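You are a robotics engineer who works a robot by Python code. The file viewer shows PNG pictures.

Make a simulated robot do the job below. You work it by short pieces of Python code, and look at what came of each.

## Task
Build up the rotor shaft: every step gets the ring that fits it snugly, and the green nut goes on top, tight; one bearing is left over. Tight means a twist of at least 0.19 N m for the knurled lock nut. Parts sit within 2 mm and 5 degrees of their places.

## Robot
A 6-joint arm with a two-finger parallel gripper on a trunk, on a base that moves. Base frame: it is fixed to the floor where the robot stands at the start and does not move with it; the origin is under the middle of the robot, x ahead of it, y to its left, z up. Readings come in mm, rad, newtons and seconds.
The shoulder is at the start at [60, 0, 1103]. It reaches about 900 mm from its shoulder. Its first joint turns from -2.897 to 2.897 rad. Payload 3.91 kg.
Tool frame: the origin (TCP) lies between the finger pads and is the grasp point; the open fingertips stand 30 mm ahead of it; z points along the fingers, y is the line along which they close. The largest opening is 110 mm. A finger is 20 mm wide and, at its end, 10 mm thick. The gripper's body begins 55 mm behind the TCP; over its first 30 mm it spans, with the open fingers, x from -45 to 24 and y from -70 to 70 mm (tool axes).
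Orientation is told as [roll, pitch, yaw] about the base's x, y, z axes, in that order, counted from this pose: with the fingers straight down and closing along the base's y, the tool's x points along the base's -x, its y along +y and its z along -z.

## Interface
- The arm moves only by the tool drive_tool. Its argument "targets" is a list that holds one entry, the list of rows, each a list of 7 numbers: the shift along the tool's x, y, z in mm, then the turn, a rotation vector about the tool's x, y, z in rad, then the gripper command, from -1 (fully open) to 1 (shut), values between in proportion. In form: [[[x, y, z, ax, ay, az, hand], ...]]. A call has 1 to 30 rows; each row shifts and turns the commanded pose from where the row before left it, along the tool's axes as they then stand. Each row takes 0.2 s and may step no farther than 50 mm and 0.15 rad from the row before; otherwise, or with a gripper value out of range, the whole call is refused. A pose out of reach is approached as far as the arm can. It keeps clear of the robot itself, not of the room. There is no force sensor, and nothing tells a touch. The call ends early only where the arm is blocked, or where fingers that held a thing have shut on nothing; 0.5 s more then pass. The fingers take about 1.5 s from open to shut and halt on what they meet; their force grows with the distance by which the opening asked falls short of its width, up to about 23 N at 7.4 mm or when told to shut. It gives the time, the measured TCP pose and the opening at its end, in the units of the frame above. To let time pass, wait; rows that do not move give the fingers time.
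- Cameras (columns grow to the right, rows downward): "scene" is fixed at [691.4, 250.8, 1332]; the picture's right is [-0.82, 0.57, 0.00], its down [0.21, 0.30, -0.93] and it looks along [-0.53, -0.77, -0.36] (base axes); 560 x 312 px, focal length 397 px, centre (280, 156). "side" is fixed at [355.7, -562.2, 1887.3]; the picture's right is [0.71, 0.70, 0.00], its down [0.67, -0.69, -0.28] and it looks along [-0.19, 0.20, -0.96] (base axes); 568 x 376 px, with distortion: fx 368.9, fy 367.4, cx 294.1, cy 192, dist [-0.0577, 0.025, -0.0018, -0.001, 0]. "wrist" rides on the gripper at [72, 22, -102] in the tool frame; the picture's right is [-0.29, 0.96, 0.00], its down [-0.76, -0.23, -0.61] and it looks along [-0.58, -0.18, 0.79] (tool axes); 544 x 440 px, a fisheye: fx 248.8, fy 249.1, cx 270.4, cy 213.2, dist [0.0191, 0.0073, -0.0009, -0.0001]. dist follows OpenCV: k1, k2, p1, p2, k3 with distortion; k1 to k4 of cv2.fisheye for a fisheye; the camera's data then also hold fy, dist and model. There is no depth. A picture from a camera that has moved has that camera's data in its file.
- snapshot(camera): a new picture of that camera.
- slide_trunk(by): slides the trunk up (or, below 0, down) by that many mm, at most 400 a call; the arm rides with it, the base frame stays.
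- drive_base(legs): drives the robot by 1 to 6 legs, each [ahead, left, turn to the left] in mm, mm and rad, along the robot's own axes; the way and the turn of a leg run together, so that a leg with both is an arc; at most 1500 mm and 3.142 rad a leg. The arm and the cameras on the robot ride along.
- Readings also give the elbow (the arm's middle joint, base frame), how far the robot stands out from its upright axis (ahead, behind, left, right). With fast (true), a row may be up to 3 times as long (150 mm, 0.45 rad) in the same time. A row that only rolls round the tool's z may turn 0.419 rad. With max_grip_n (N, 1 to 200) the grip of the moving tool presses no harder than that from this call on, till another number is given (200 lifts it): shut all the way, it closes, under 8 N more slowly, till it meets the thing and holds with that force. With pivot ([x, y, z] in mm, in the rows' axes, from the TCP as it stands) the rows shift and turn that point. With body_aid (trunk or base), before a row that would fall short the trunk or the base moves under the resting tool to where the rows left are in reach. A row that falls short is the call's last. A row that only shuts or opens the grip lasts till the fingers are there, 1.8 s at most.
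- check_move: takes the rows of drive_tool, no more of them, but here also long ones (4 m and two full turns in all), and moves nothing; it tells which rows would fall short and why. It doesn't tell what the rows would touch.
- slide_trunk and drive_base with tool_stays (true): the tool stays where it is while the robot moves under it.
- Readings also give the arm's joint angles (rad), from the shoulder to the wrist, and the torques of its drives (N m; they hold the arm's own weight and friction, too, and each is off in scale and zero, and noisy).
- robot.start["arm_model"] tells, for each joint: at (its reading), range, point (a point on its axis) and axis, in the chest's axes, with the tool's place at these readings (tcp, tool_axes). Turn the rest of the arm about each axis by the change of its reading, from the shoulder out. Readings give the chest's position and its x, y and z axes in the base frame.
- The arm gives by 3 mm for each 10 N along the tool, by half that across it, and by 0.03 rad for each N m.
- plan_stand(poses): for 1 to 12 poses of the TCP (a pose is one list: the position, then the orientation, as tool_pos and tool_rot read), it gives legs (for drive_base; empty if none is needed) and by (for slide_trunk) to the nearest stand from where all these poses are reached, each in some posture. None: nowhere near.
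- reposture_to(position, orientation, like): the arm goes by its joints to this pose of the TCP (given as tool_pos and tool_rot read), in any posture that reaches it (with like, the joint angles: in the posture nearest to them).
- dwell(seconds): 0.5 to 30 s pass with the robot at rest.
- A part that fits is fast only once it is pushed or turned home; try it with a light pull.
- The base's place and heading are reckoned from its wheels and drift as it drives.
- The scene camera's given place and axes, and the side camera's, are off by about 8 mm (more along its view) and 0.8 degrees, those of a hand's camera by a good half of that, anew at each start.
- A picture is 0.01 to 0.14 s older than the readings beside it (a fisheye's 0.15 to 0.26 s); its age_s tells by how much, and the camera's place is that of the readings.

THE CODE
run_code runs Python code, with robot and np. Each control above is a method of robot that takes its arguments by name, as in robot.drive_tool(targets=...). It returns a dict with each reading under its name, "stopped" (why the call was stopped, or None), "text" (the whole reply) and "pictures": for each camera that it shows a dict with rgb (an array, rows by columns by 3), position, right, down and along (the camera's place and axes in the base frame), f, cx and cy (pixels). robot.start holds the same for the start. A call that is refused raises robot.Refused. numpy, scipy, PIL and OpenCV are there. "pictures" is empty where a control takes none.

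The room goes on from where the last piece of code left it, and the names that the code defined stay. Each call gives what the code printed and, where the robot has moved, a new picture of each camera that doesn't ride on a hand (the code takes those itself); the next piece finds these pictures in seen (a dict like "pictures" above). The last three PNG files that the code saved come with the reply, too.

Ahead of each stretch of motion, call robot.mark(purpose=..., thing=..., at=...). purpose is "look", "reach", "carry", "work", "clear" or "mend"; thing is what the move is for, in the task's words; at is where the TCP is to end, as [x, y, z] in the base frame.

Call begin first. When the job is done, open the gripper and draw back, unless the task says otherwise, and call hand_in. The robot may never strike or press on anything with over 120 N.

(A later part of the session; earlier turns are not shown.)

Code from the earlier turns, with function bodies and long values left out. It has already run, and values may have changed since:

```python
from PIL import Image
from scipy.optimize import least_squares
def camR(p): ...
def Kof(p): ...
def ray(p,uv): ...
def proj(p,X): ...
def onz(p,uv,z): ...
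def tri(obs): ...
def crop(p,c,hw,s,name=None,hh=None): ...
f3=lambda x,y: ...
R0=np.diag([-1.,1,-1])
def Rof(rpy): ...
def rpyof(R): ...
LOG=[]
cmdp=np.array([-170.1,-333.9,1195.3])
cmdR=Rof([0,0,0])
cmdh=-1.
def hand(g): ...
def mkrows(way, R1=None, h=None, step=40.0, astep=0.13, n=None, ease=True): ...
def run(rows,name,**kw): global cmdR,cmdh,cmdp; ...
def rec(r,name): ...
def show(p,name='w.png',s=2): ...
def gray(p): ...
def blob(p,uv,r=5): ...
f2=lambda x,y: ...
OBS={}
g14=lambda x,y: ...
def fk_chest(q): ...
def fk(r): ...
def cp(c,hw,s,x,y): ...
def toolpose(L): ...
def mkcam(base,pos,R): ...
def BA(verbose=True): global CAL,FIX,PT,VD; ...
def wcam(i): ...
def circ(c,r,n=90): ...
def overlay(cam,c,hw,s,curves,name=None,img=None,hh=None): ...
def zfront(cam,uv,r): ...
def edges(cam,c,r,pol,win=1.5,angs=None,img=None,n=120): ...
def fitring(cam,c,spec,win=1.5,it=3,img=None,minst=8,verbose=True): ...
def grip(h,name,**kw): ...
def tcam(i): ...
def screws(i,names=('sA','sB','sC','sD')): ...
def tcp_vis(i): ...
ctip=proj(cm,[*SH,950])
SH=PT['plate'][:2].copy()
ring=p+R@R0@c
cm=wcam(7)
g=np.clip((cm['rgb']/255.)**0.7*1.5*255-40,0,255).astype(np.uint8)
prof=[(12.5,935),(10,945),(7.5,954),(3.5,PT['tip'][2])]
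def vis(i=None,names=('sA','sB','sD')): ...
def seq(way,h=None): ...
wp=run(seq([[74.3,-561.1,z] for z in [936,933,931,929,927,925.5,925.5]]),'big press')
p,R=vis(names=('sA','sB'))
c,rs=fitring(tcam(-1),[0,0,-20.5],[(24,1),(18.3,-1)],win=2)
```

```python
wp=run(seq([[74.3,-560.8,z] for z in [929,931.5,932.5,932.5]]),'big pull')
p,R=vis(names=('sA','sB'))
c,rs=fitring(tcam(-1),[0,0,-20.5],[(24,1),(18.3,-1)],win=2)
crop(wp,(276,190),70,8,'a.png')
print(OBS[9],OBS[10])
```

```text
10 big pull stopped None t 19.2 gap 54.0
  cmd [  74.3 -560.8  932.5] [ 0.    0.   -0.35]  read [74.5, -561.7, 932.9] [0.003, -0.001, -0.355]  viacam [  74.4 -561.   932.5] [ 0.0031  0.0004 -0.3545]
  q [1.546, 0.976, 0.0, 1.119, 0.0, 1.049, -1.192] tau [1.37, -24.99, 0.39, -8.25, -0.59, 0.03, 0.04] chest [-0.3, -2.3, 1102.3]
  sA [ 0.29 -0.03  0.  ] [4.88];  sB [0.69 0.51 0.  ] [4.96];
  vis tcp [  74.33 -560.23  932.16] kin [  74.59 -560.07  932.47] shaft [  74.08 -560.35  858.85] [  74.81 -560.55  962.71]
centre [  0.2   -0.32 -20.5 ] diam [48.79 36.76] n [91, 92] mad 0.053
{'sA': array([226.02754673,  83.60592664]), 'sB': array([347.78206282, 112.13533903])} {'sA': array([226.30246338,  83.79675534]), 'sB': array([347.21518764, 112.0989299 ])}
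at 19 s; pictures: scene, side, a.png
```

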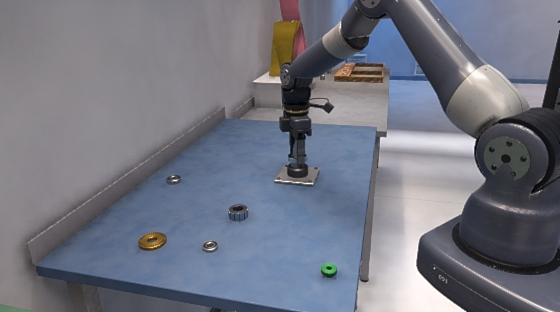

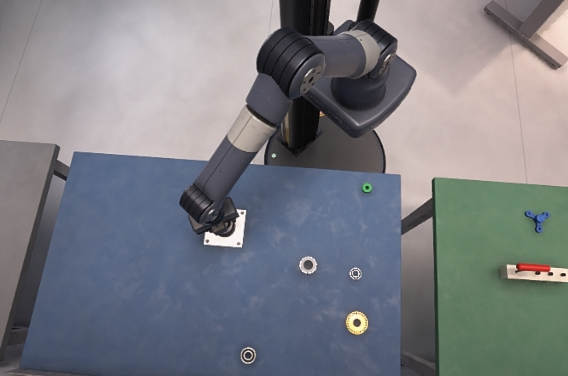

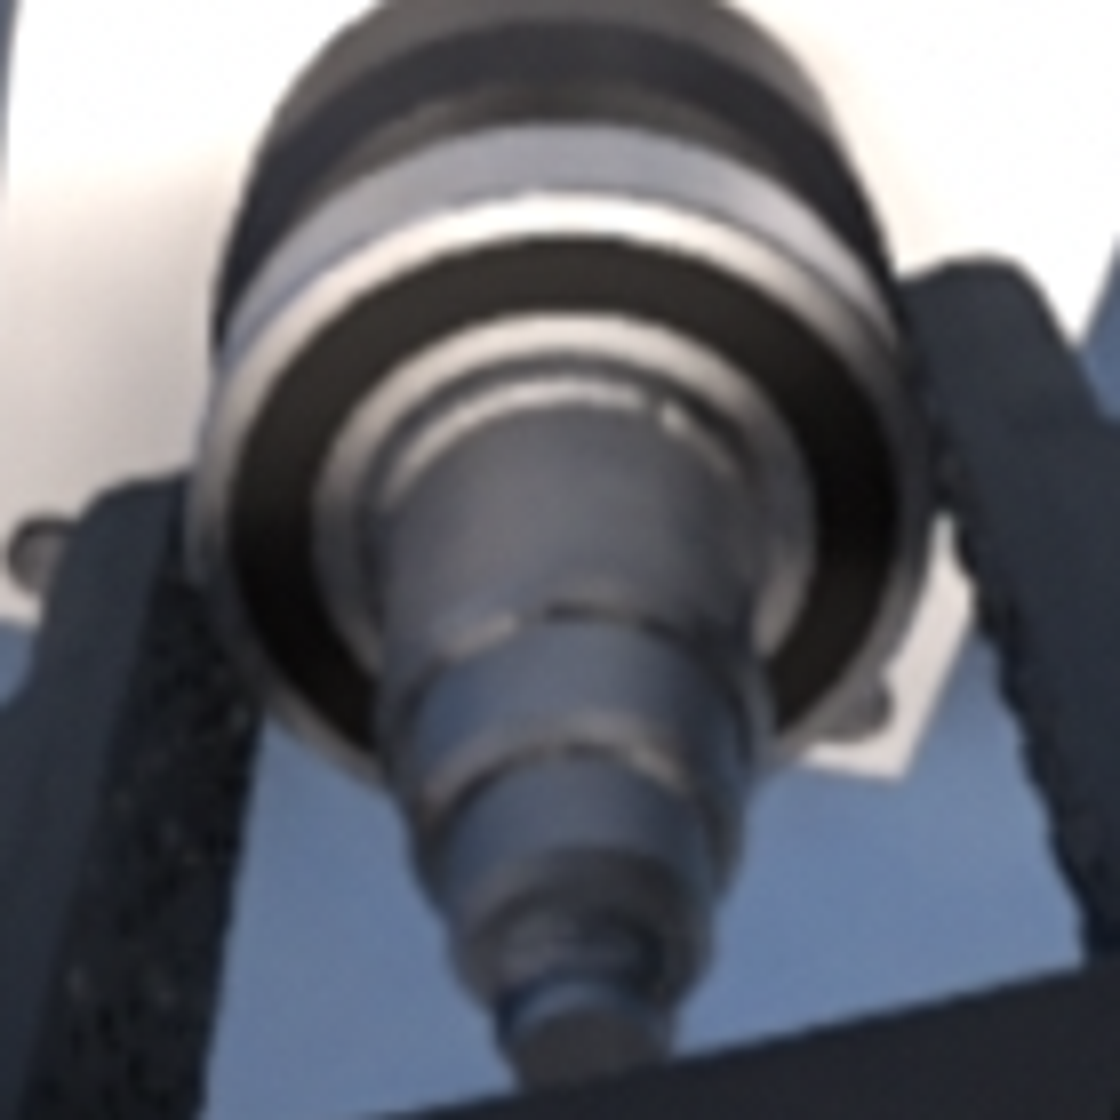

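```python
SH=PT['plate'][:2].copy()
def facing(cam,half,n=30):
    d=cam['position'][:2]-SH; a=np.arctan2(d[1],d[0]); return a+np.radians(np.linspace(-half,half,n))
def fitrz(views,r,z,pol,win=1.2):
    x=np.array([*SH,z,r])
    for it in range(3):
        U=[(wcam(i),edges(wcam(i),x[:3],x[3],pol,win,angs=facing(wcam(i),h))[0]) for i,h in views]
        f=lambda x:np.concatenate([np.linalg.norm(onz(cm,u,x[2])[:,:2]-x[:2],axis=1)-x[3] for cm,u in U if len(u)>1]+[(x[:2]-SH)/0.5*0.5])
        s=least_squares(f,x,loss='soft_l1',f_scale=.3);x=s.x
    print(x.round(2),[len(u) for _,u in U],np.median(abs(s.fun)).round(2)); return x
a=fitrz([(1,85),(2,65),(6,80)],18.5,897,-1,1.8)
b=fitrz([(1,70),(2,60),(6,60)],15,898,1,1.8)
S=Image.new('RGB',(1440,960))
for j,i in enumerate([1,2,6]):
    cm=wcam(i);S.paste(overlay(cm,proj(cm,[*SH,898]),24,10,[circ(a[:3],a[3],40),circ(b[:3],b[3],40)]),(480*j,0))
for j,i in enumerate([0,9,10]):
    S.paste(crop(LOG[i]['fix']['scene'],(297,160),24,10),(480*j,480))
S.save('a.png')
```

```text
[  74.34 -560.3   896.97   18.79] [30, 30, 30] 0.1
[  74.64 -560.45  898.23   15.24] [30, 30, 29] 0.1
Traceback (most recent call last):
  File "code19", line 18, in <module>
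    S.paste(crop(LOG[i]['fix']['scene'],(297,160),24,10),(480*j,480))
                 ~~~~~~~~~~~~~^^^^^^^^^
KeyError: 'scene'
at 19 s; pictures: none, as the robot has not moved
```

```python
robot.mark(purpose='work',thing='large bearing',at=[74.3,-560.5,930])
wp=run(seq([[74.2,-560.6,z] for z in [937,943,948,949,946,942,938,934,931,928,925,922,920,920]]),'big press 2')
p,R=vis(names=('sA','sB'))
c,rs=fitring(tcam(-1),[0,0,-20.5],[(24,1),(18.3,-1)],win=2)
crop(wp,(276,190),70,8,'a.png')
print(OBS[9],OBS[11])
```

```text
11 big press 2 stopped None t 22.1 gap 54.5
  cmd [  74.2 -560.6  920. ] [ 0.    0.   -0.35]  read [73.6, -561.2, 927.3] [-0.001, -0.001, -0.353]  viacam [  75.6 -560.1  927.8] [-2.400e-03  2.000e-04 -3.525e-01]
  q [1.545, 0.986, 0.0, 1.117, -0.002, 1.037, -1.19] tau [-0.68, -16.39, 0.5, -4.19, -0.05, -0.57, 0.2] chest [-0.4, 1.2, 1102.8]
  sA [-0.01 -0.62  0.  ] [4.95];  sB [-0.33 -0.86  0.  ] [4.98];
  vis tcp [  74.89 -560.51  927.94] kin [  74.81 -561.04  927.76] shaft [  74.07 -560.47  858.74] [  74.81 -560.65  962.65]
centre [  1.15  -0.61 -20.5 ] diam [49.53 37.3 ] n [92, 87] mad 0.052
{'sA': array([226.02754673,  83.60592664]), 'sB': array([347.78206282, 112.13533903])} {'sA': array([225.70251046,  83.575104  ]), 'sB': array([348.51549356, 112.73064935])}
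at 22 s; pictures: scene, side, a.png
```

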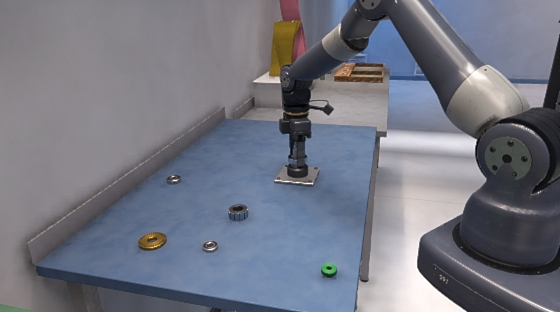

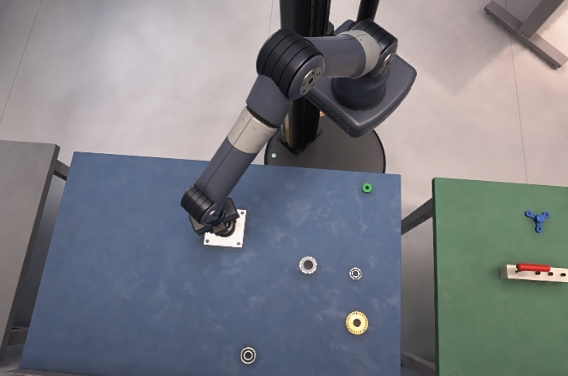

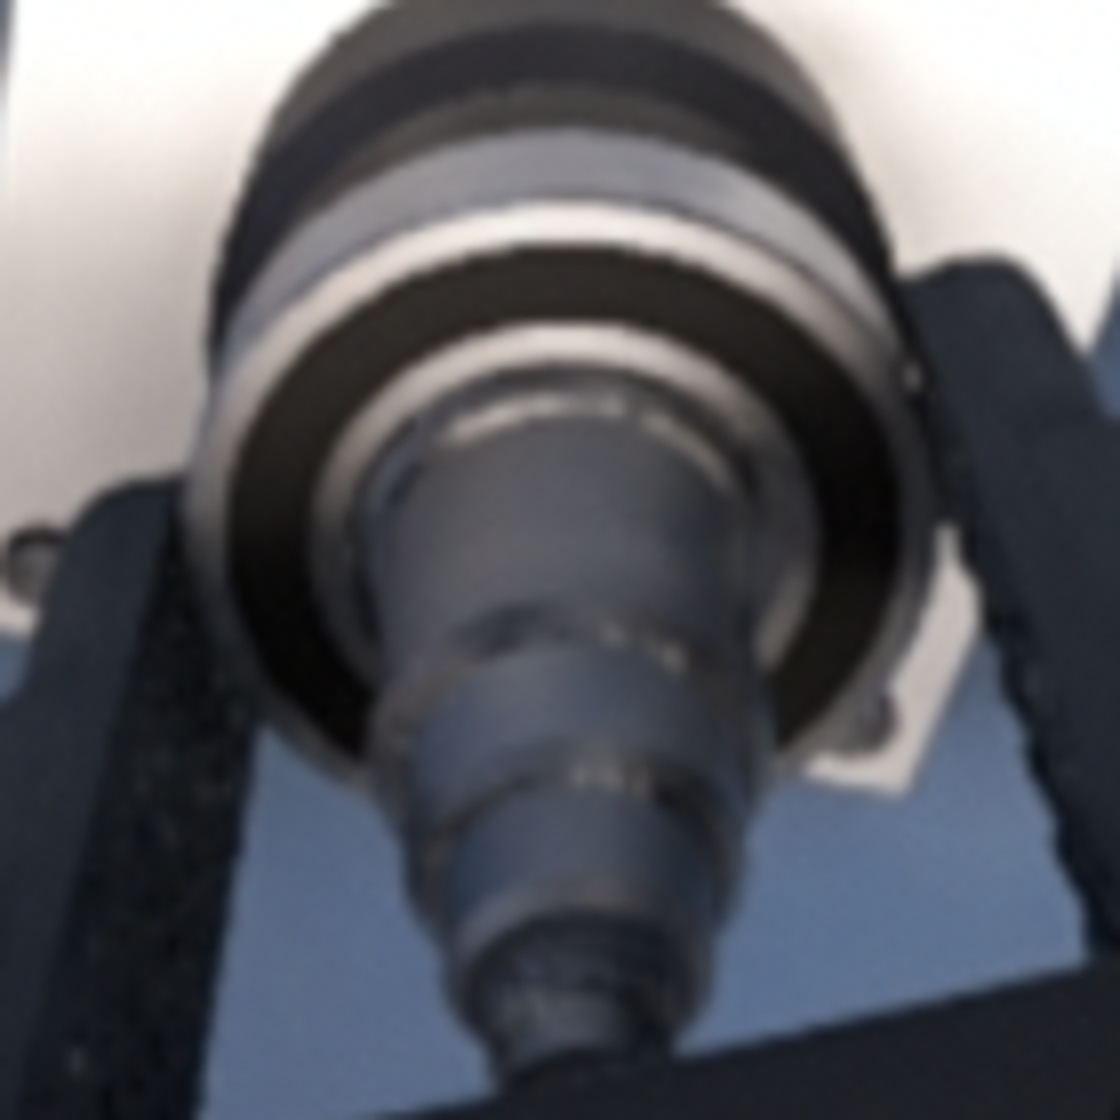

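```python
wp=run(seq([[74.3,-560.6,z] for z in [924,927.5,929.5,929.5]]),'big pull 2')
p,R=vis(names=('sA','sB'))
c,rs=fitring(tcam(-1),[1,0,-20.5],[(24.5,1),(18.5,-1)],win=2)
def sep(i): return np.linalg.norm(OBS[i]['sA']-OBS[i]['sB'])
print([(i,sep(i).round(2)) for i in [7,8,9,10,11,12]])
crop(wp,(276,190),70,8,'a.png')
```

```text
12 big pull 2 stopped None t 23.0 gap 54.4
  cmd [  74.3 -560.6  929.5] [ 0.    0.   -0.35]  read [74.5, -560.5, 928.4] [0.001, -0.001, -0.353]  viacam [  74.7 -561.1  929.6] [ 0.0012 -0.0009 -0.3539]
  q [1.545, 0.979, 0.0, 1.122, 0.0, 1.038, -1.19] tau [0.43, -24.55, 0.67, -7.12, -0.28, 0.33, 0.05] chest [0.0, -2.7, 1102.9]
  sA [ 0.35 -0.37  0.  ] [4.92];  sB [0.9 0.2 0. ] [5.02];
  vis tcp [  74.65 -560.19  929.11] kin [  75.02 -560.25  929.54] shaft [  74.14 -560.5   858.91] [  74.85 -560.62  962.76]
centre [  1.54  -0.74 -20.5 ] diam [49.9  37.55] n [91, 86] mad 0.054
[(7, np.float64(111.35)), (8, np.float64(118.28)), (9, np.float64(125.05)), (10, np.float64(124.18)), (11, np.float64(126.23)), (12, np.float64(126.48))]
at 23 s; pictures: scene, side, a.png
```

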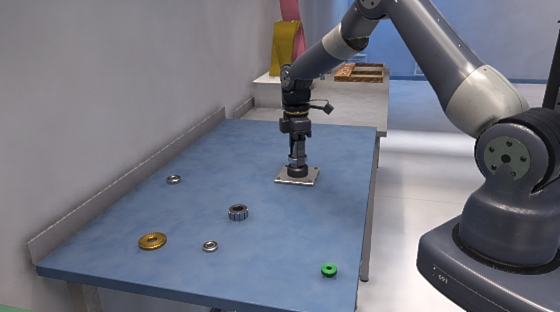

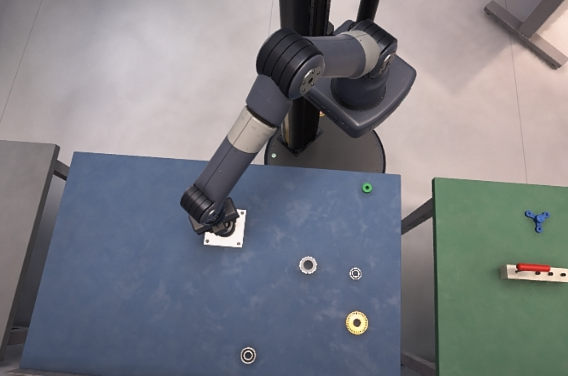

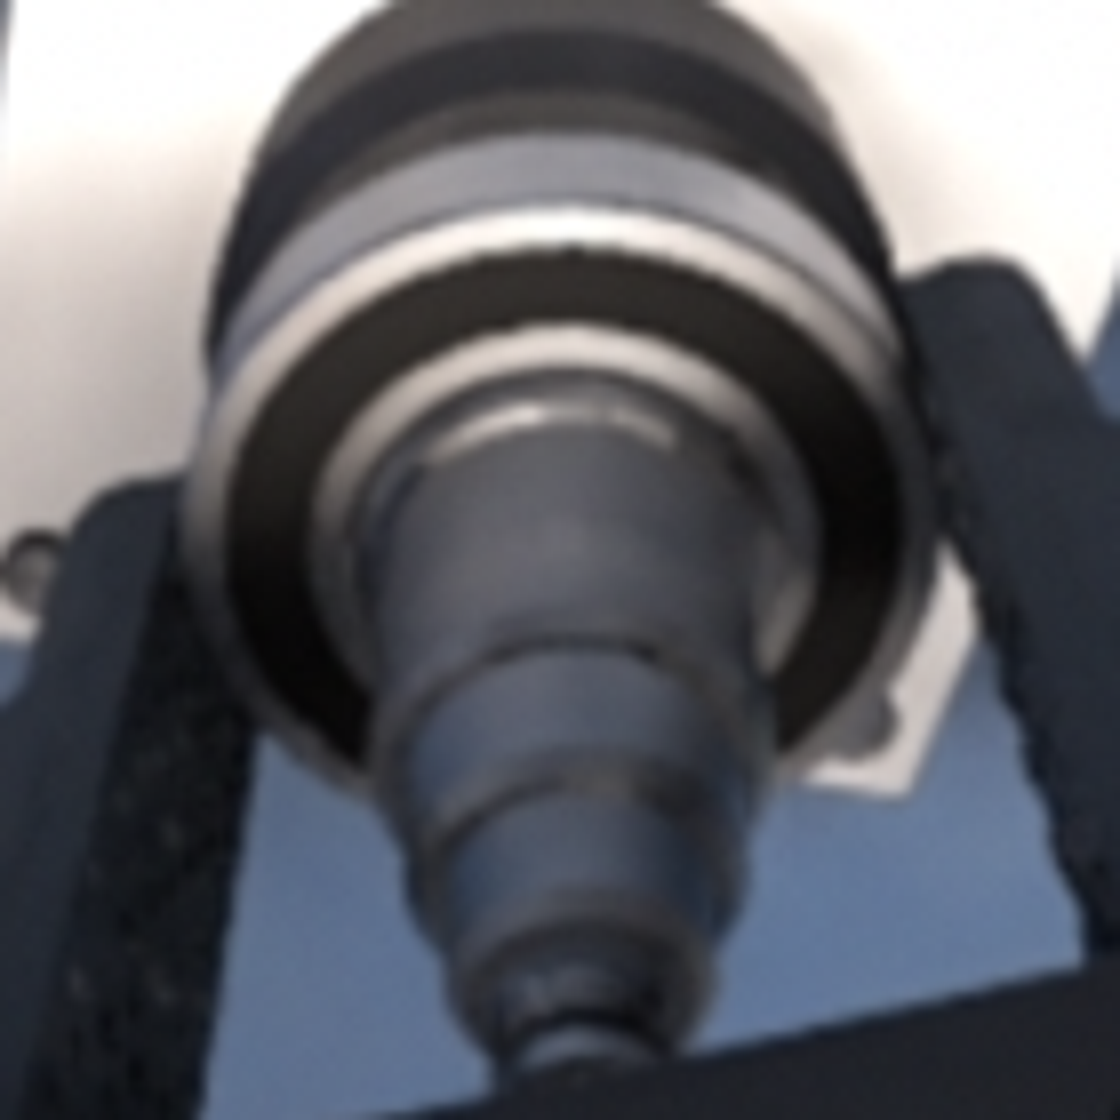

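```python
def fresh():
    LOG[-1]['w']=robot.snapshot(camera='wrist')['pictures']['wrist']; FIX.pop(len(LOG)-1,None); return LOG[-1]['w']
wp=fresh(); print(wp['age_s'])
p,R=vis(names=('sA','sB'))
c,rs=fitring(tcam(-1),[1,0,-20.5],[(24.5,1),(18.5,-1)],win=2)
print([(i,sep(i).round(2)) for i in [7,8,9,10,11,12]])
```

```text
0.206
  sA [ 0.29 -0.33  0.  ] [4.96];  sB [0.77 0.18 0.  ] [5.03];
  vis tcp [  74.65 -560.18  929.1 ] kin [  75.02 -560.25  929.54] shaft [  74.14 -560.5   858.91] [  74.84 -560.62  962.76]
centre [  1.54  -0.74 -20.5 ] diam [49.89 37.55] n [92, 88] mad 0.052
[(7, np.float64(111.35)), (8, np.float64(118.28)), (9, np.float64(125.05)), (10, np.float64(124.18)), (11, np.float64(126.23)), (12, np.float64(126.5))]
at 23 s; pictures: none, as the robot has not moved
```

```python
def settle(name='settle',s=0.5):
    r=robot.dwell(seconds=s); return rec(r,name)
wp=settle()
del OBS[12],OBS[11],OBS[10]
p,R=vis(names=('sA','sB'))
c,rs=fitring(tcam(-1),[1,0,-20.5],[(24.5,1),(18.5,-1)],win=2)
print([(i,sep(i).round(2)) for i in [7,8,9,13]])
```

```text
13 settle stopped None t 23.5 gap 54.4
  cmd [  74.3 -560.6  929.5] [ 0.    0.   -0.35]  read [74.5, -560.5, 928.4] [0.001, -0.001, -0.353]  viacam [  74.7 -561.   929.7] [ 0.001  -0.0012 -0.3539]
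  q [1.546, 0.979, 0.0, 1.122, 0.0, 1.038, -1.192] tau [0.2, -24.43, 0.36, -7.16, -0.38, 0.41, 0.1] chest [0.0, -2.7, 1103.0]
  sA [-0.07 -0.07  0.  ] [4.94];  sB [-0.14  0.07  0.  ] [5.];
  vis tcp [  74.59 -560.19  929.44] kin [  74.61 -560.25  929.54] shaft [  74.01 -560.41  858.72] [  74.77 -560.62  962.64]
centre [  1.57  -0.76 -20.5 ] diam [49.9  37.56] n [93, 97] mad 0.054
[(7, np.float64(111.35)), (8, np.float64(118.28)), (9, np.float64(125.05)), (13, np.float64(125.67))]
at 24 s; pictures: scene, side
```

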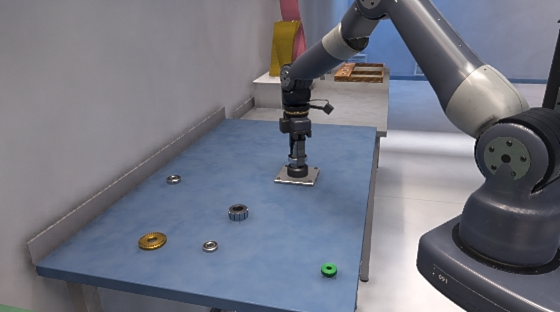

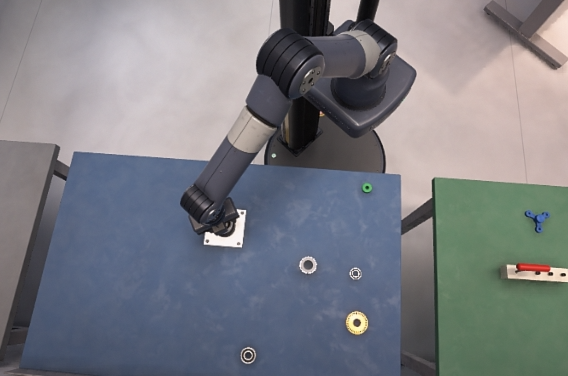

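```python
robot.mark(purpose='carry',thing='large bearing',at=[74.3,-560.5,927])
run(seq([[74.3,-560.6,z] for z in [927,925.5]]),'big seat')
robot.mark(purpose='clear',thing='large bearing',at=[74.3,-560.5,975])
run([[0,0,0,0,0,0,hand(70)]]+mkrows([[74.3,-560.5,975]],h=hand(70),step=25),'big clear')
robot.mark(purpose='reach',thing='rotor ring',at=[314.8,-473.1,884])
run(mkrows([[85,-560,1000],[130,-545,1010],[265,-490,965],[314.8,-473.1,918]],step=45),'above rotor')
wp=settle(); cm=wcam(-1)
c,rs=fitring(cm,PT['pulley'],[(12.5,1)],win=2.5,minst=4)
overlay(cm,proj(cm,c),60,9,[circ(c,rs[0]),circ(c,23),circ([*c[:2],846.5],23)],'a.png'); show(wp)
crop(LOG[15]['w'],(276,160),70,8,'b.png')
```

```text
14 big seat stopped None t 24.2 gap 54.4
  cmd [  74.3 -560.6  925.5] [ 0.    0.   -0.35]  read [74.1, -561.3, 927.8] [0.0, -0.001, -0.353]  viacam [  74.9 -561.4  929.1] [-0.0023 -0.0004 -0.3541]
  q [1.545, 0.983, 0.0, 1.122, -0.002, 1.033, -1.19] tau [0.68, -20.72, 0.59, -5.91, -0.42, 0.36, 0.03] chest [0.0, -2.3, 1103.2]
15 big clear stopped None t 25.7 gap 70.4
  cmd [  74.3 -560.5  975. ] [ 0.    0.   -0.35]  read [75.3, -560.4, 973.2] [0.0, -0.001, -0.353]  viacam [  76.4 -560.7  973.7] [-0.0017  0.0004 -0.3544]
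  q [1.543, 0.909, 0.0, 1.103, -0.002, 1.127, -1.189] tau [-0.02, -22.93, 0.11, -8.22, -0.08, 0.19, 0.02] chest [-0.2, -2.4, 1103.0]
16 above rotor stopped None t 28.8 gap 70.4
  cmd [ 314.8 -473.1  918. ] [ 0.    0.   -0.35]  read [313.4, -475.3, 915.7] [0.0, -0.001, -0.353]  viacam [ 314.7 -474.4  917.2] [-0.0007  0.0006 -0.3556]
  q [1.08, 0.951, 0.0, 1.229, -0.002, 0.962, -0.726] tau [-0.05, -24.01, 0.41, -6.83, -0.07, 0.24, 0.02] chest [0.5, -2.2, 1103.1]
17 settle stopped None t 29.3 gap 70.4
  cmd [ 314.8 -473.1  918. ] [ 0.    0.   -0.35]  read [312.9, -475.4, 916.0] [0.0, -0.001, -0.353]  viacam [ 314.2 -474.5  917.5] [-0.0007  0.0006 -0.3557]
  q [1.082, 0.949, 0.0, 1.229, -0.002, 0.962, -0.726] tau [-0.51, -22.68, 0.46, -6.68, -0.06, 0.11, 0.11] chest [0.5, -2.2, 1103.1]
centre [ 315.42 -473.37  867.7 ] diam [26.2] n [120] mad 0.105
at 29 s; pictures: scene, side, a.png, w.png, b.png
```

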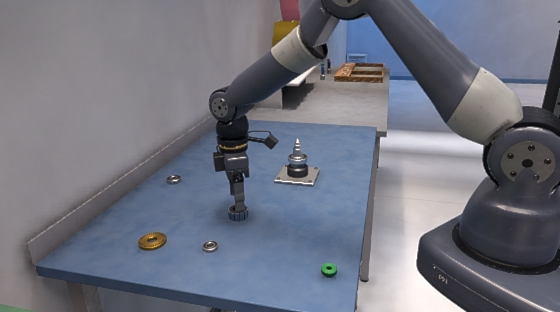

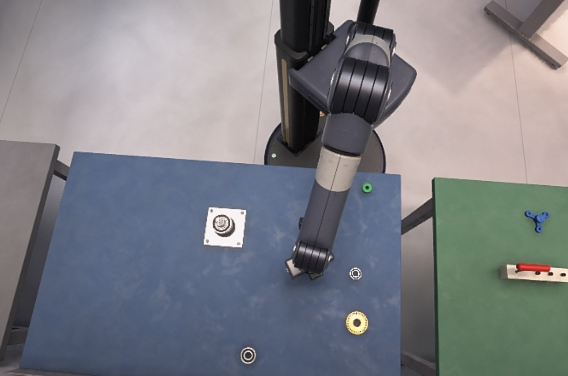

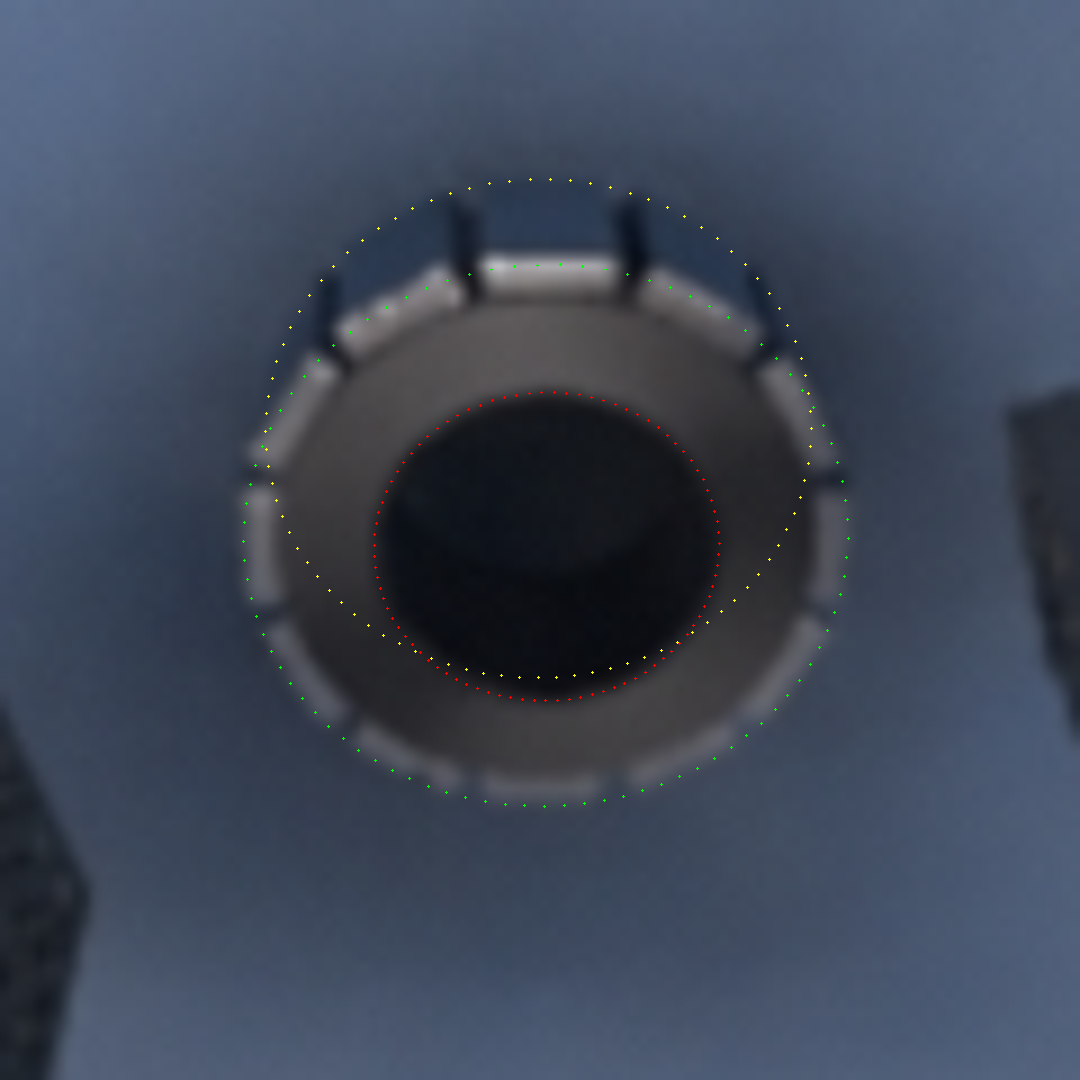

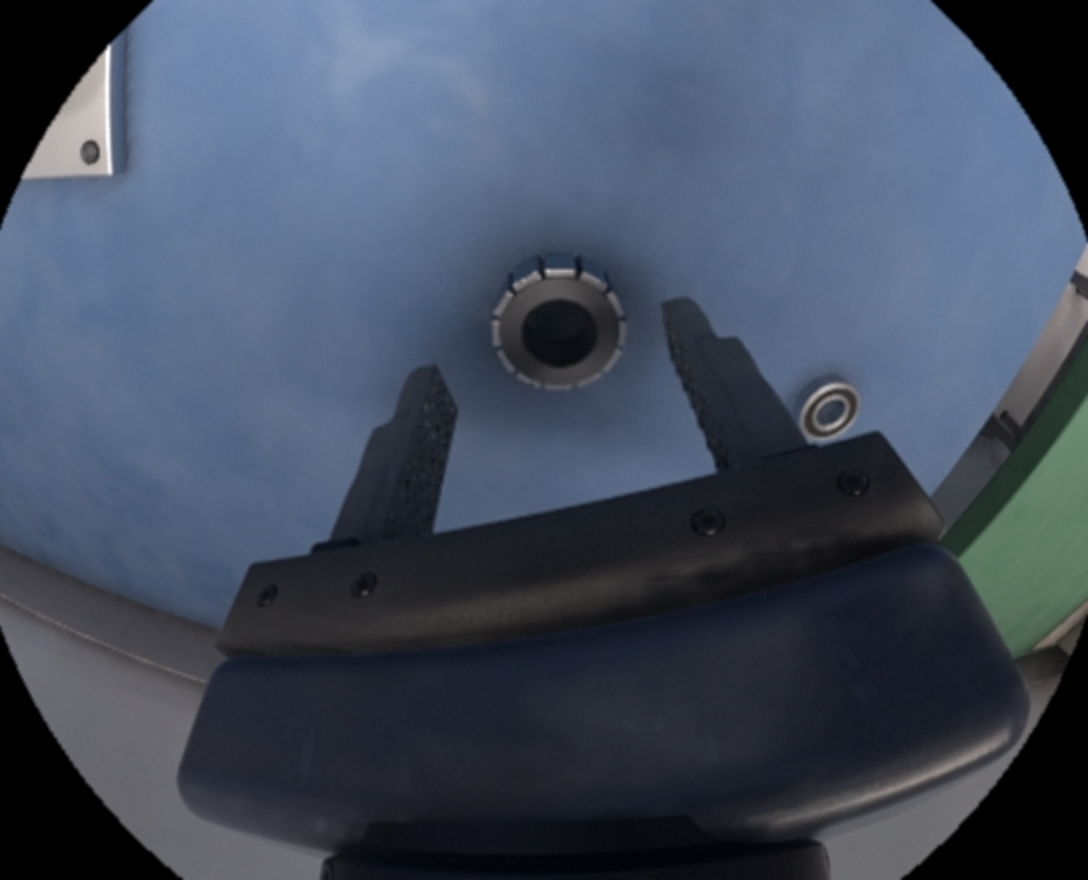

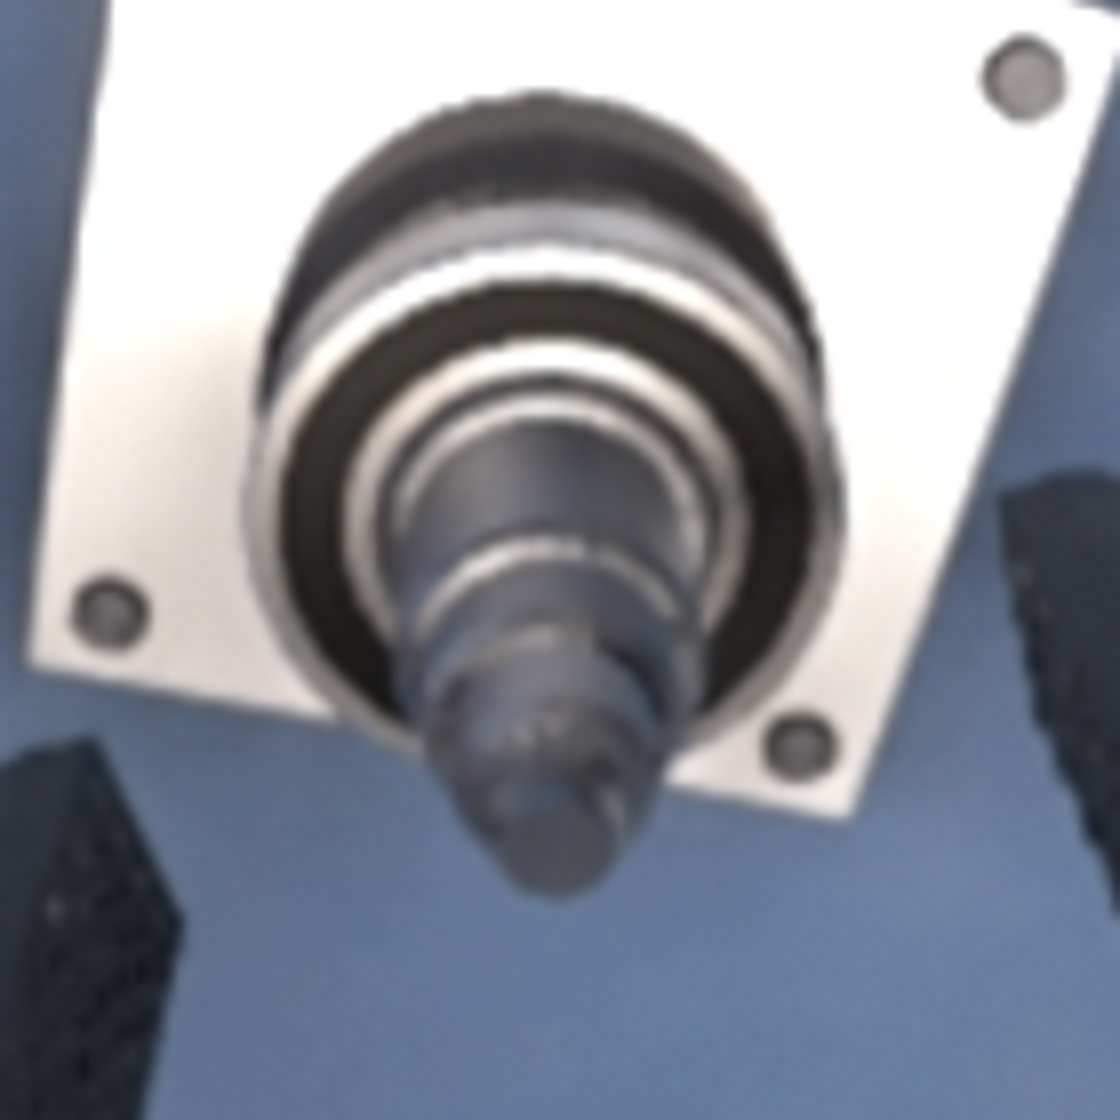

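```python
OBS[17]={'pulley':proj(cm,c),**screws(17,('sC',))}
c2,_=fitring(cm,PT['smallB'],[(13.4,1),(10.1,-1)],win=1.5); OBS[17]['smallB']=proj(cm,c2)
cc=proj(cm,c); gaps=[onz(cm,cp(cc,60,9,*g),c[2]) for g in [(468,280),(632,283),(830,482),(258,478),(270,612),(820,612)]]
az=np.array([np.arctan2(*(g-c)[1::-1]) for g in gaps]); g0=np.angle(np.exp(12j*az).mean())/12; print('corner az',g0,'flat az',g0+np.pi/12+np.arange(-3,2)*np.pi/6)
BA(False); print(PT['pulley'],PT['smallB'],PT['gear'],PT['tab2'],PT['plate'],CAL[0])
p,R=tcp_vis(17); print(p,toolpose(LOG[17])[0])
fl=g0+np.pi/12+np.arange(-3,2)*np.pi/6; yaw=fl[np.argmin(abs(fl+0.55))]
d=PT['pulley'][:2]-p[:2]
run(mkrows([[*(cmdp[:2]+0.8*d),884.5]],Rof([0,0,yaw]),step=15,astep=0.1),'at rotor')
c,rs=fitring(tcam(-1),[0,0,PT['pulley'][2]-toolpose(LOG[-1])[0][2]],[(13,1)],win=2.5,minst=4); print(toolpose(LOG[-1])[0])
crop(LOG[-1]['w'],(276,180),100,5,'a.png')
```

```text
sC [ 0.02 -0.42  0.  ] [5.46];
centre [ 424.42 -397.5   854.71] diam [27.33 20.2 ] n [120, 120] mad 0.153
corner az 0.14157442839507653 flat az [-1.16742251 -0.64382374 -0.12022496  0.40337382  0.92697259]
[ 314.94992386 -473.16049842  867.78835938] [ 422.99018816 -397.73772662  855.33955463] [ 512.85689508 -490.14198349  854.02566754] [325.42471449 -86.27239963 846.23243013] [  74.0679261  -560.45528532  858.7474211    62.1771737     3.05982845] [  72.44816144   17.98866547 -103.44421356]
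[ 312.73661346 -474.52186659  917.03855205] [ 312.9896332  -474.58448521  917.36915775]
18 at rotor stopped None t 30.5 gap 70.4
  cmd [ 316.6 -472.   884.5] [ 0.      0.     -0.6438]  read [316.3, -473.5, 884.7] [0.001, -0.001, -0.647]  viacam [ 317.2 -473.3  885.9] [ 0.002  -0.0031 -0.6481]
  q [1.075, 1.009, 0.0, 1.232, 0.003, 0.901, -0.429] tau [-0.95, -23.14, 0.46, -6.77, -0.16, 0.15, 0.08] chest [0.5, -2.2, 1103.1]
centre [ -0.13  -1.66 -17.08] diam [25.98] n [120] mad 0.125
[ 316.48654674 -472.06031569  884.86576157]
at 30 s; pictures: scene, side, a.png
```

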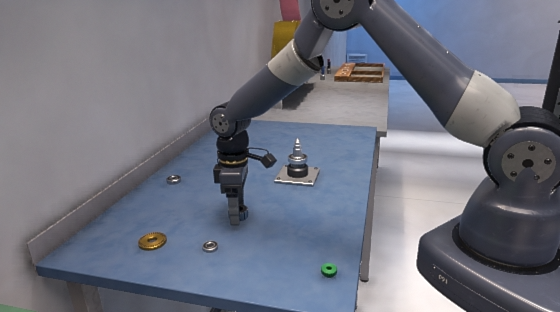

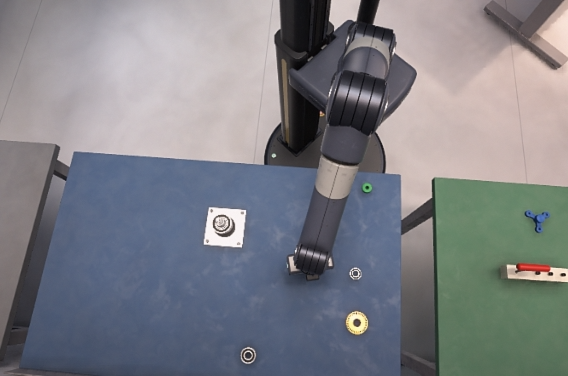

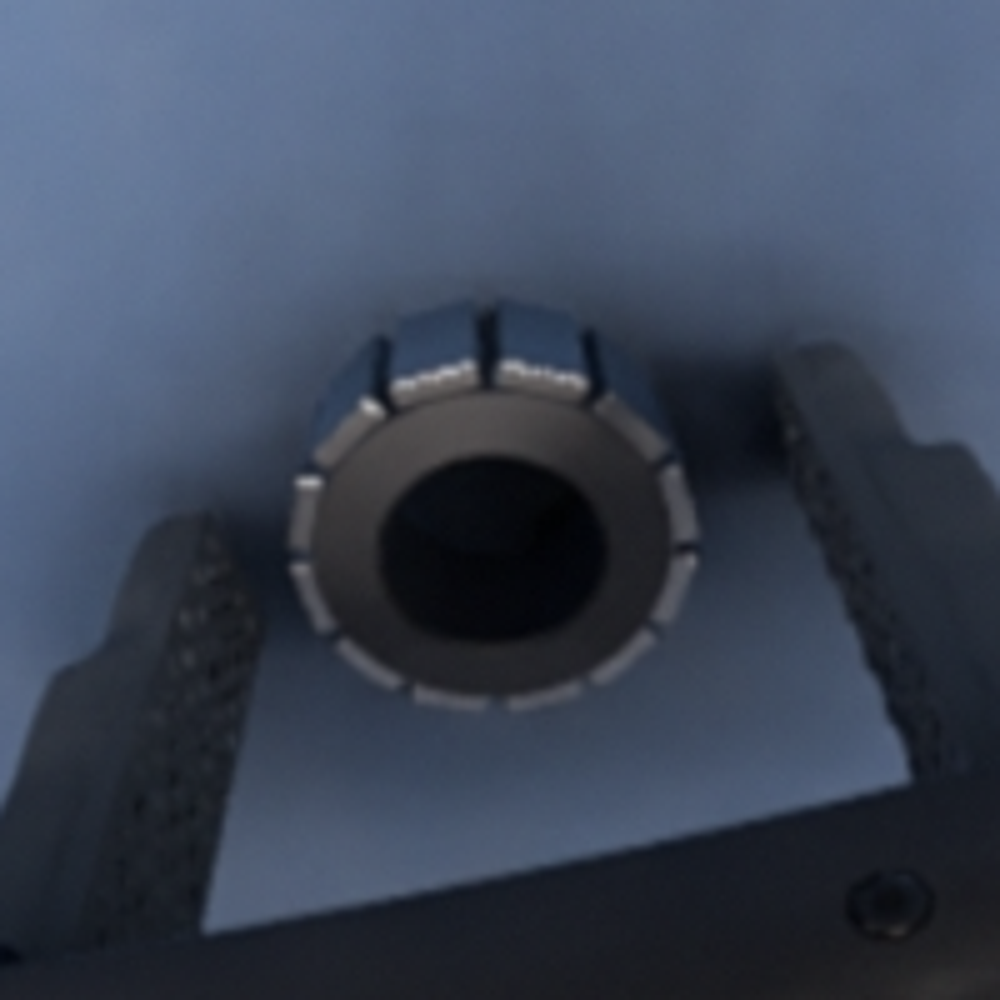

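```python
AX=np.array([74.6,-560.5])
wp=grip(1,'grip rotor')
zt=PT['pulley'][2]-toolpose(LOG[-1])[0][2]
c,rs=fitring(tcam(-1),[0,0,zt],[(13,1)],win=2.5,minst=4)
if 41<LOG[-1]['r']['finger_gap']<49:
    robot.mark(purpose='carry',thing='rotor ring',at=[74.6,-560.5,951])
    run(mkrows([[311,-474,918],[230,-504,1000],[110,-548,1025],[75,-560.7,1012]],step=45),'rotor above')
    run(mkrows([[75,-560.7,981]],step=12),'rotor over s3')
    wp=settle()
    c,rs=fitring(tcam(-1),[0,0,zt],[(13,1)],win=2.5,minst=4)
    cm=wcam(-1); show(wp)
    overlay(cm,proj(cm,[*AX,960]),60,9,[circ([*AX,962.7],3.5,30),circ([*AX,954],7.5,50)],'a.png')
    p,R=vis(names=('sA','sB')); print('ring',p+R@R0@c)
```

```text
19 grip rotor stopped None t 31.6 gap 45.5
  cmd [ 316.6 -472.   884.5] [ 0.      0.     -0.6438]  read [316.4, -473.7, 884.5] [0.002, 0.003, -0.647]  viacam [ 318.2 -473.1  884.1] [ 0.0024  0.0021 -0.6496]
  q [1.075, 1.011, 0.0, 1.229, 0.002, 0.906, -0.429] tau [-0.2, -23.97, 0.33, -6.88, -0.11, 0.06, 0.1] chest [0.5, -2.2, 1103.0]
centre [ -0.14  -0.37 -16.52] diam [25.16] n [118] mad 0.15
20 rotor above stopped None t 34.6 gap 45.5
  cmd [  75.  -560.7 1012. ] [ 0.      0.     -0.6438]  read [74.9, -561.7, 1012.5] [0.004, 0.003, -0.647]  viacam [  76.5 -561.2 1014.3] [ 0.0036  0.0014 -0.6484]
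  q [1.545, 0.859, 0.0, 1.068, 0.0, 1.216, -0.897] tau [-0.68, -24.31, 0.34, -8.29, -0.15, 0.05, 0.05] chest [-0.2, -2.4, 1103.1]
21 rotor over s3 stopped None t 35.8 gap 45.5
  cmd [  75.  -560.7  981. ] [ 0.      0.     -0.6438]  read [74.0, -561.2, 980.8] [0.004, 0.003, -0.647]  viacam [  75.7 -560.2  981.1] [ 0.0025  0.003  -0.6463]
  q [1.545, 0.902, 0.0, 1.094, 0.0, 1.148, -0.897] tau [-0.05, -24.5, 0.35, -8.05, -0.08, 0.08, 0.02] chest [-0.2, -2.5, 1103.1]
22 settle stopped None t 36.3 gap 45.5
  cmd [  75.  -560.7  981. ] [ 0.      0.     -0.6438]  read [74.0, -561.3, 981.2] [0.004, 0.003, -0.647]  viacam [  75.6 -560.3  981.5] [ 0.0022  0.0027 -0.6463]
  q [1.545, 0.902, 0.0, 1.094, 0.0, 1.148, -0.899] tau [-0.44, -24.43, 0.55, -8.46, -0.1, 0.14, 0.07] chest [-0.2, -2.5, 1103.1]
centre [ -0.19  -0.49 -16.52] diam [25.43] n [116] mad 0.367
  sA [ 0.18 -0.02  0.  ] [4.67];  sB [-0.05 -0.02  0.  ] [4.72];
  vis tcp [  75.06 -560.    981.13] kin [  75.11 -560.01  981.08] shaft [  74.07 -560.45  858.74] [  74.78 -560.6   962.68]
ring [  74.60561317 -560.21486087  964.60928513]
at 36 s; pictures: scene, side, w.png, a.png
```

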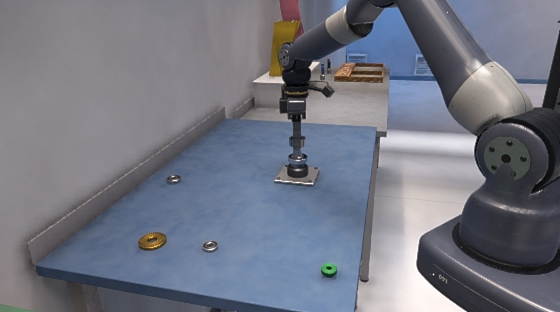

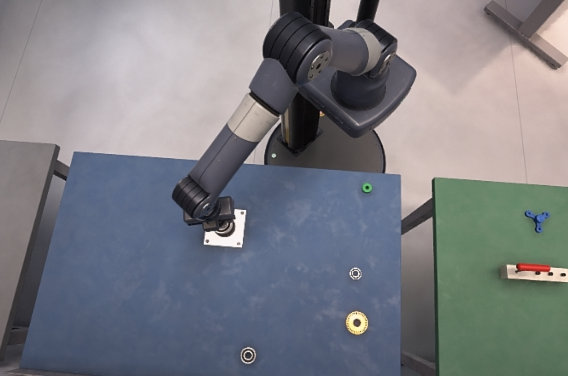

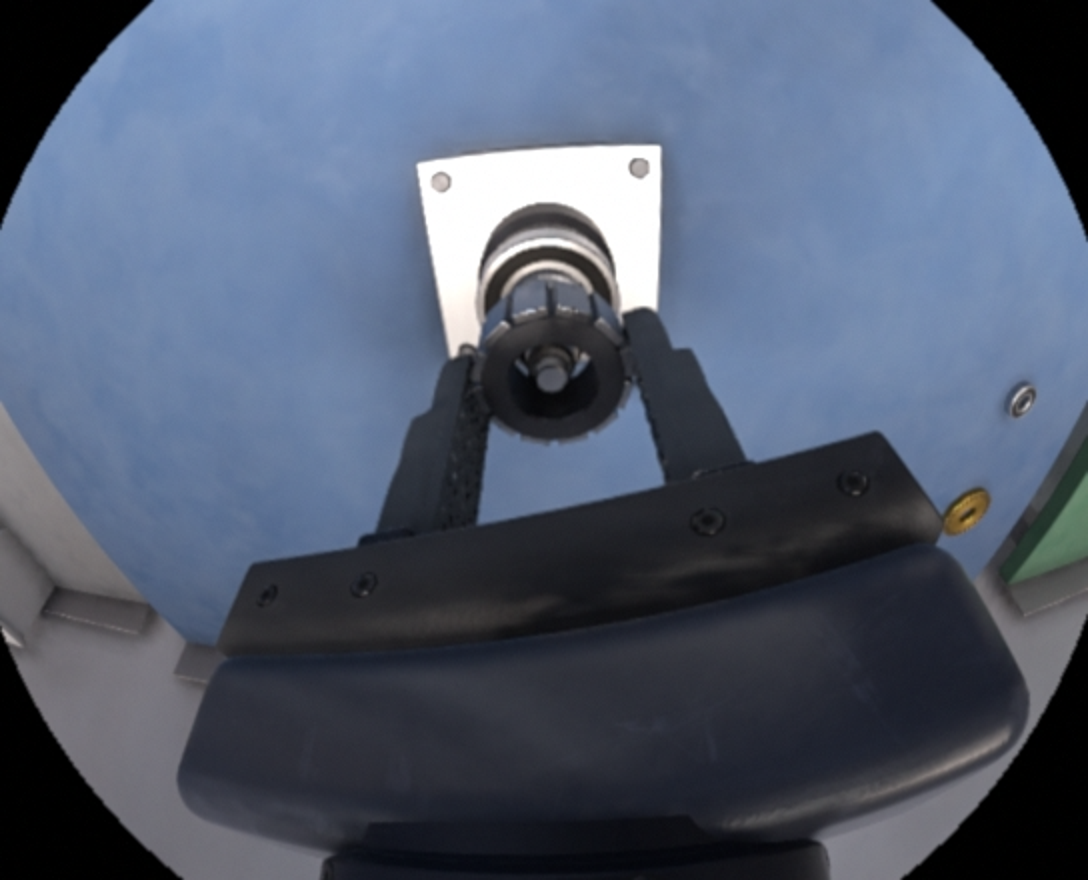

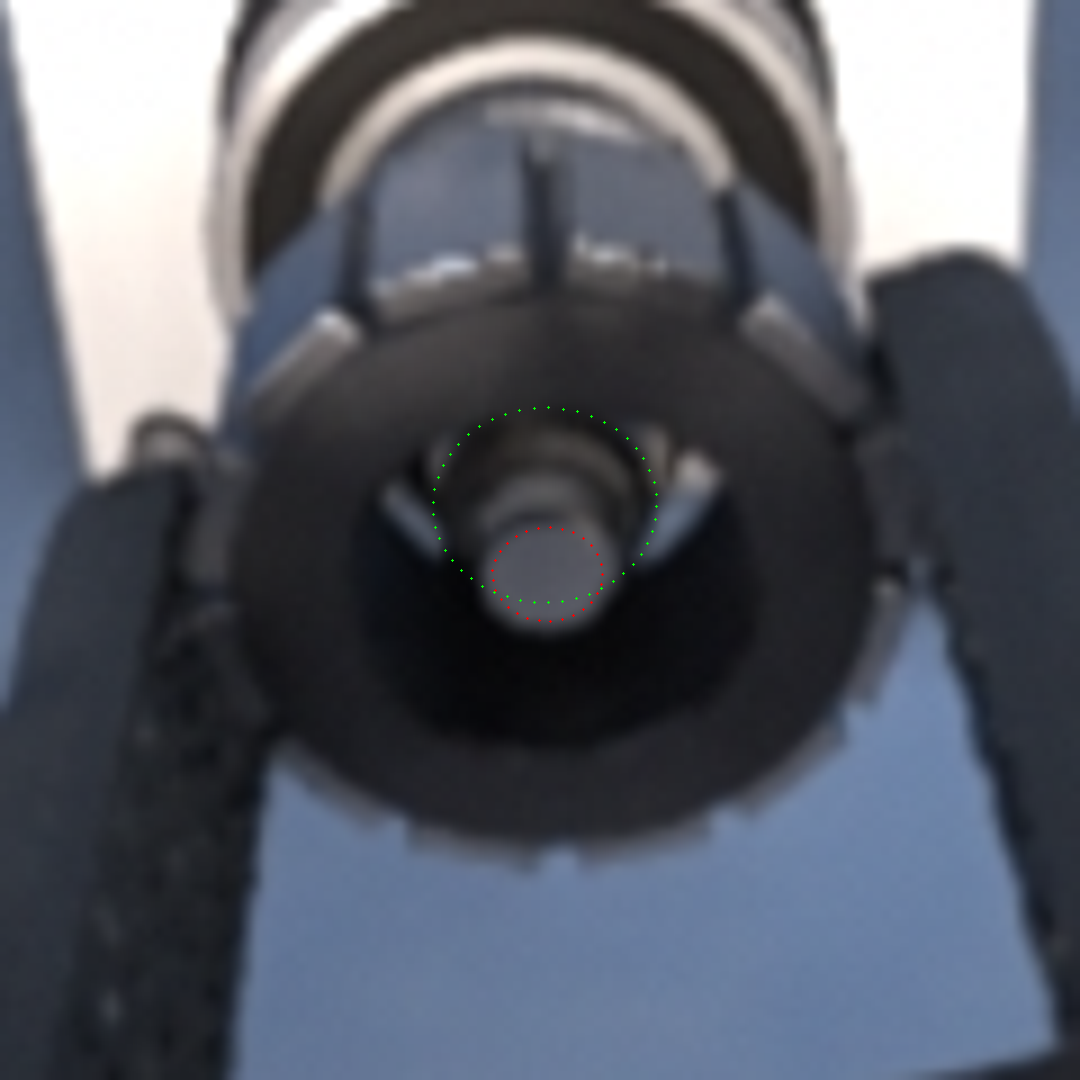

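```python
run(seq([[74.6,-561.1,z] for z in [978,975,972,968,963,958,954,951,948.5,946.5,946.5]]),'rotor press')
wp=LOG[-1]['w']
c,rs=fitring(tcam(-1),[0,0,zt],[(13,1)],win=2.5,minst=4)
print(toolpose(LOG[-1])[0])
crop(wp,(276,190),70,8,'a.png')
crop(robot.snapshot(camera='scene')['pictures']['scene'],(297,158),28,14,'b.png')
```

```text
23 rotor press stopped None t 38.7 gap 45.5
  cmd [  74.6 -561.1  946.5] [ 0.      0.     -0.6438]  read [73.8, -561.6, 950.0] [0.002, 0.003, -0.647]  viacam [  74.9 -561.4  951.6] [ 2.500e-03 -4.000e-04 -6.487e-01]
  q [1.545, 0.951, 0.0, 1.108, 0.0, 1.084, -0.897] tau [-1.02, -22.05, 0.61, -7.18, 0.09, -0.1, 0.06] chest [-1.4, -0.3, 1102.2]
centre [  0.29  -0.51 -16.52] diam [27.35] n [87] mad 0.168
[  74.987942   -560.99887431  950.00634473]
at 39 s; pictures: scene, side, a.png, b.png
```

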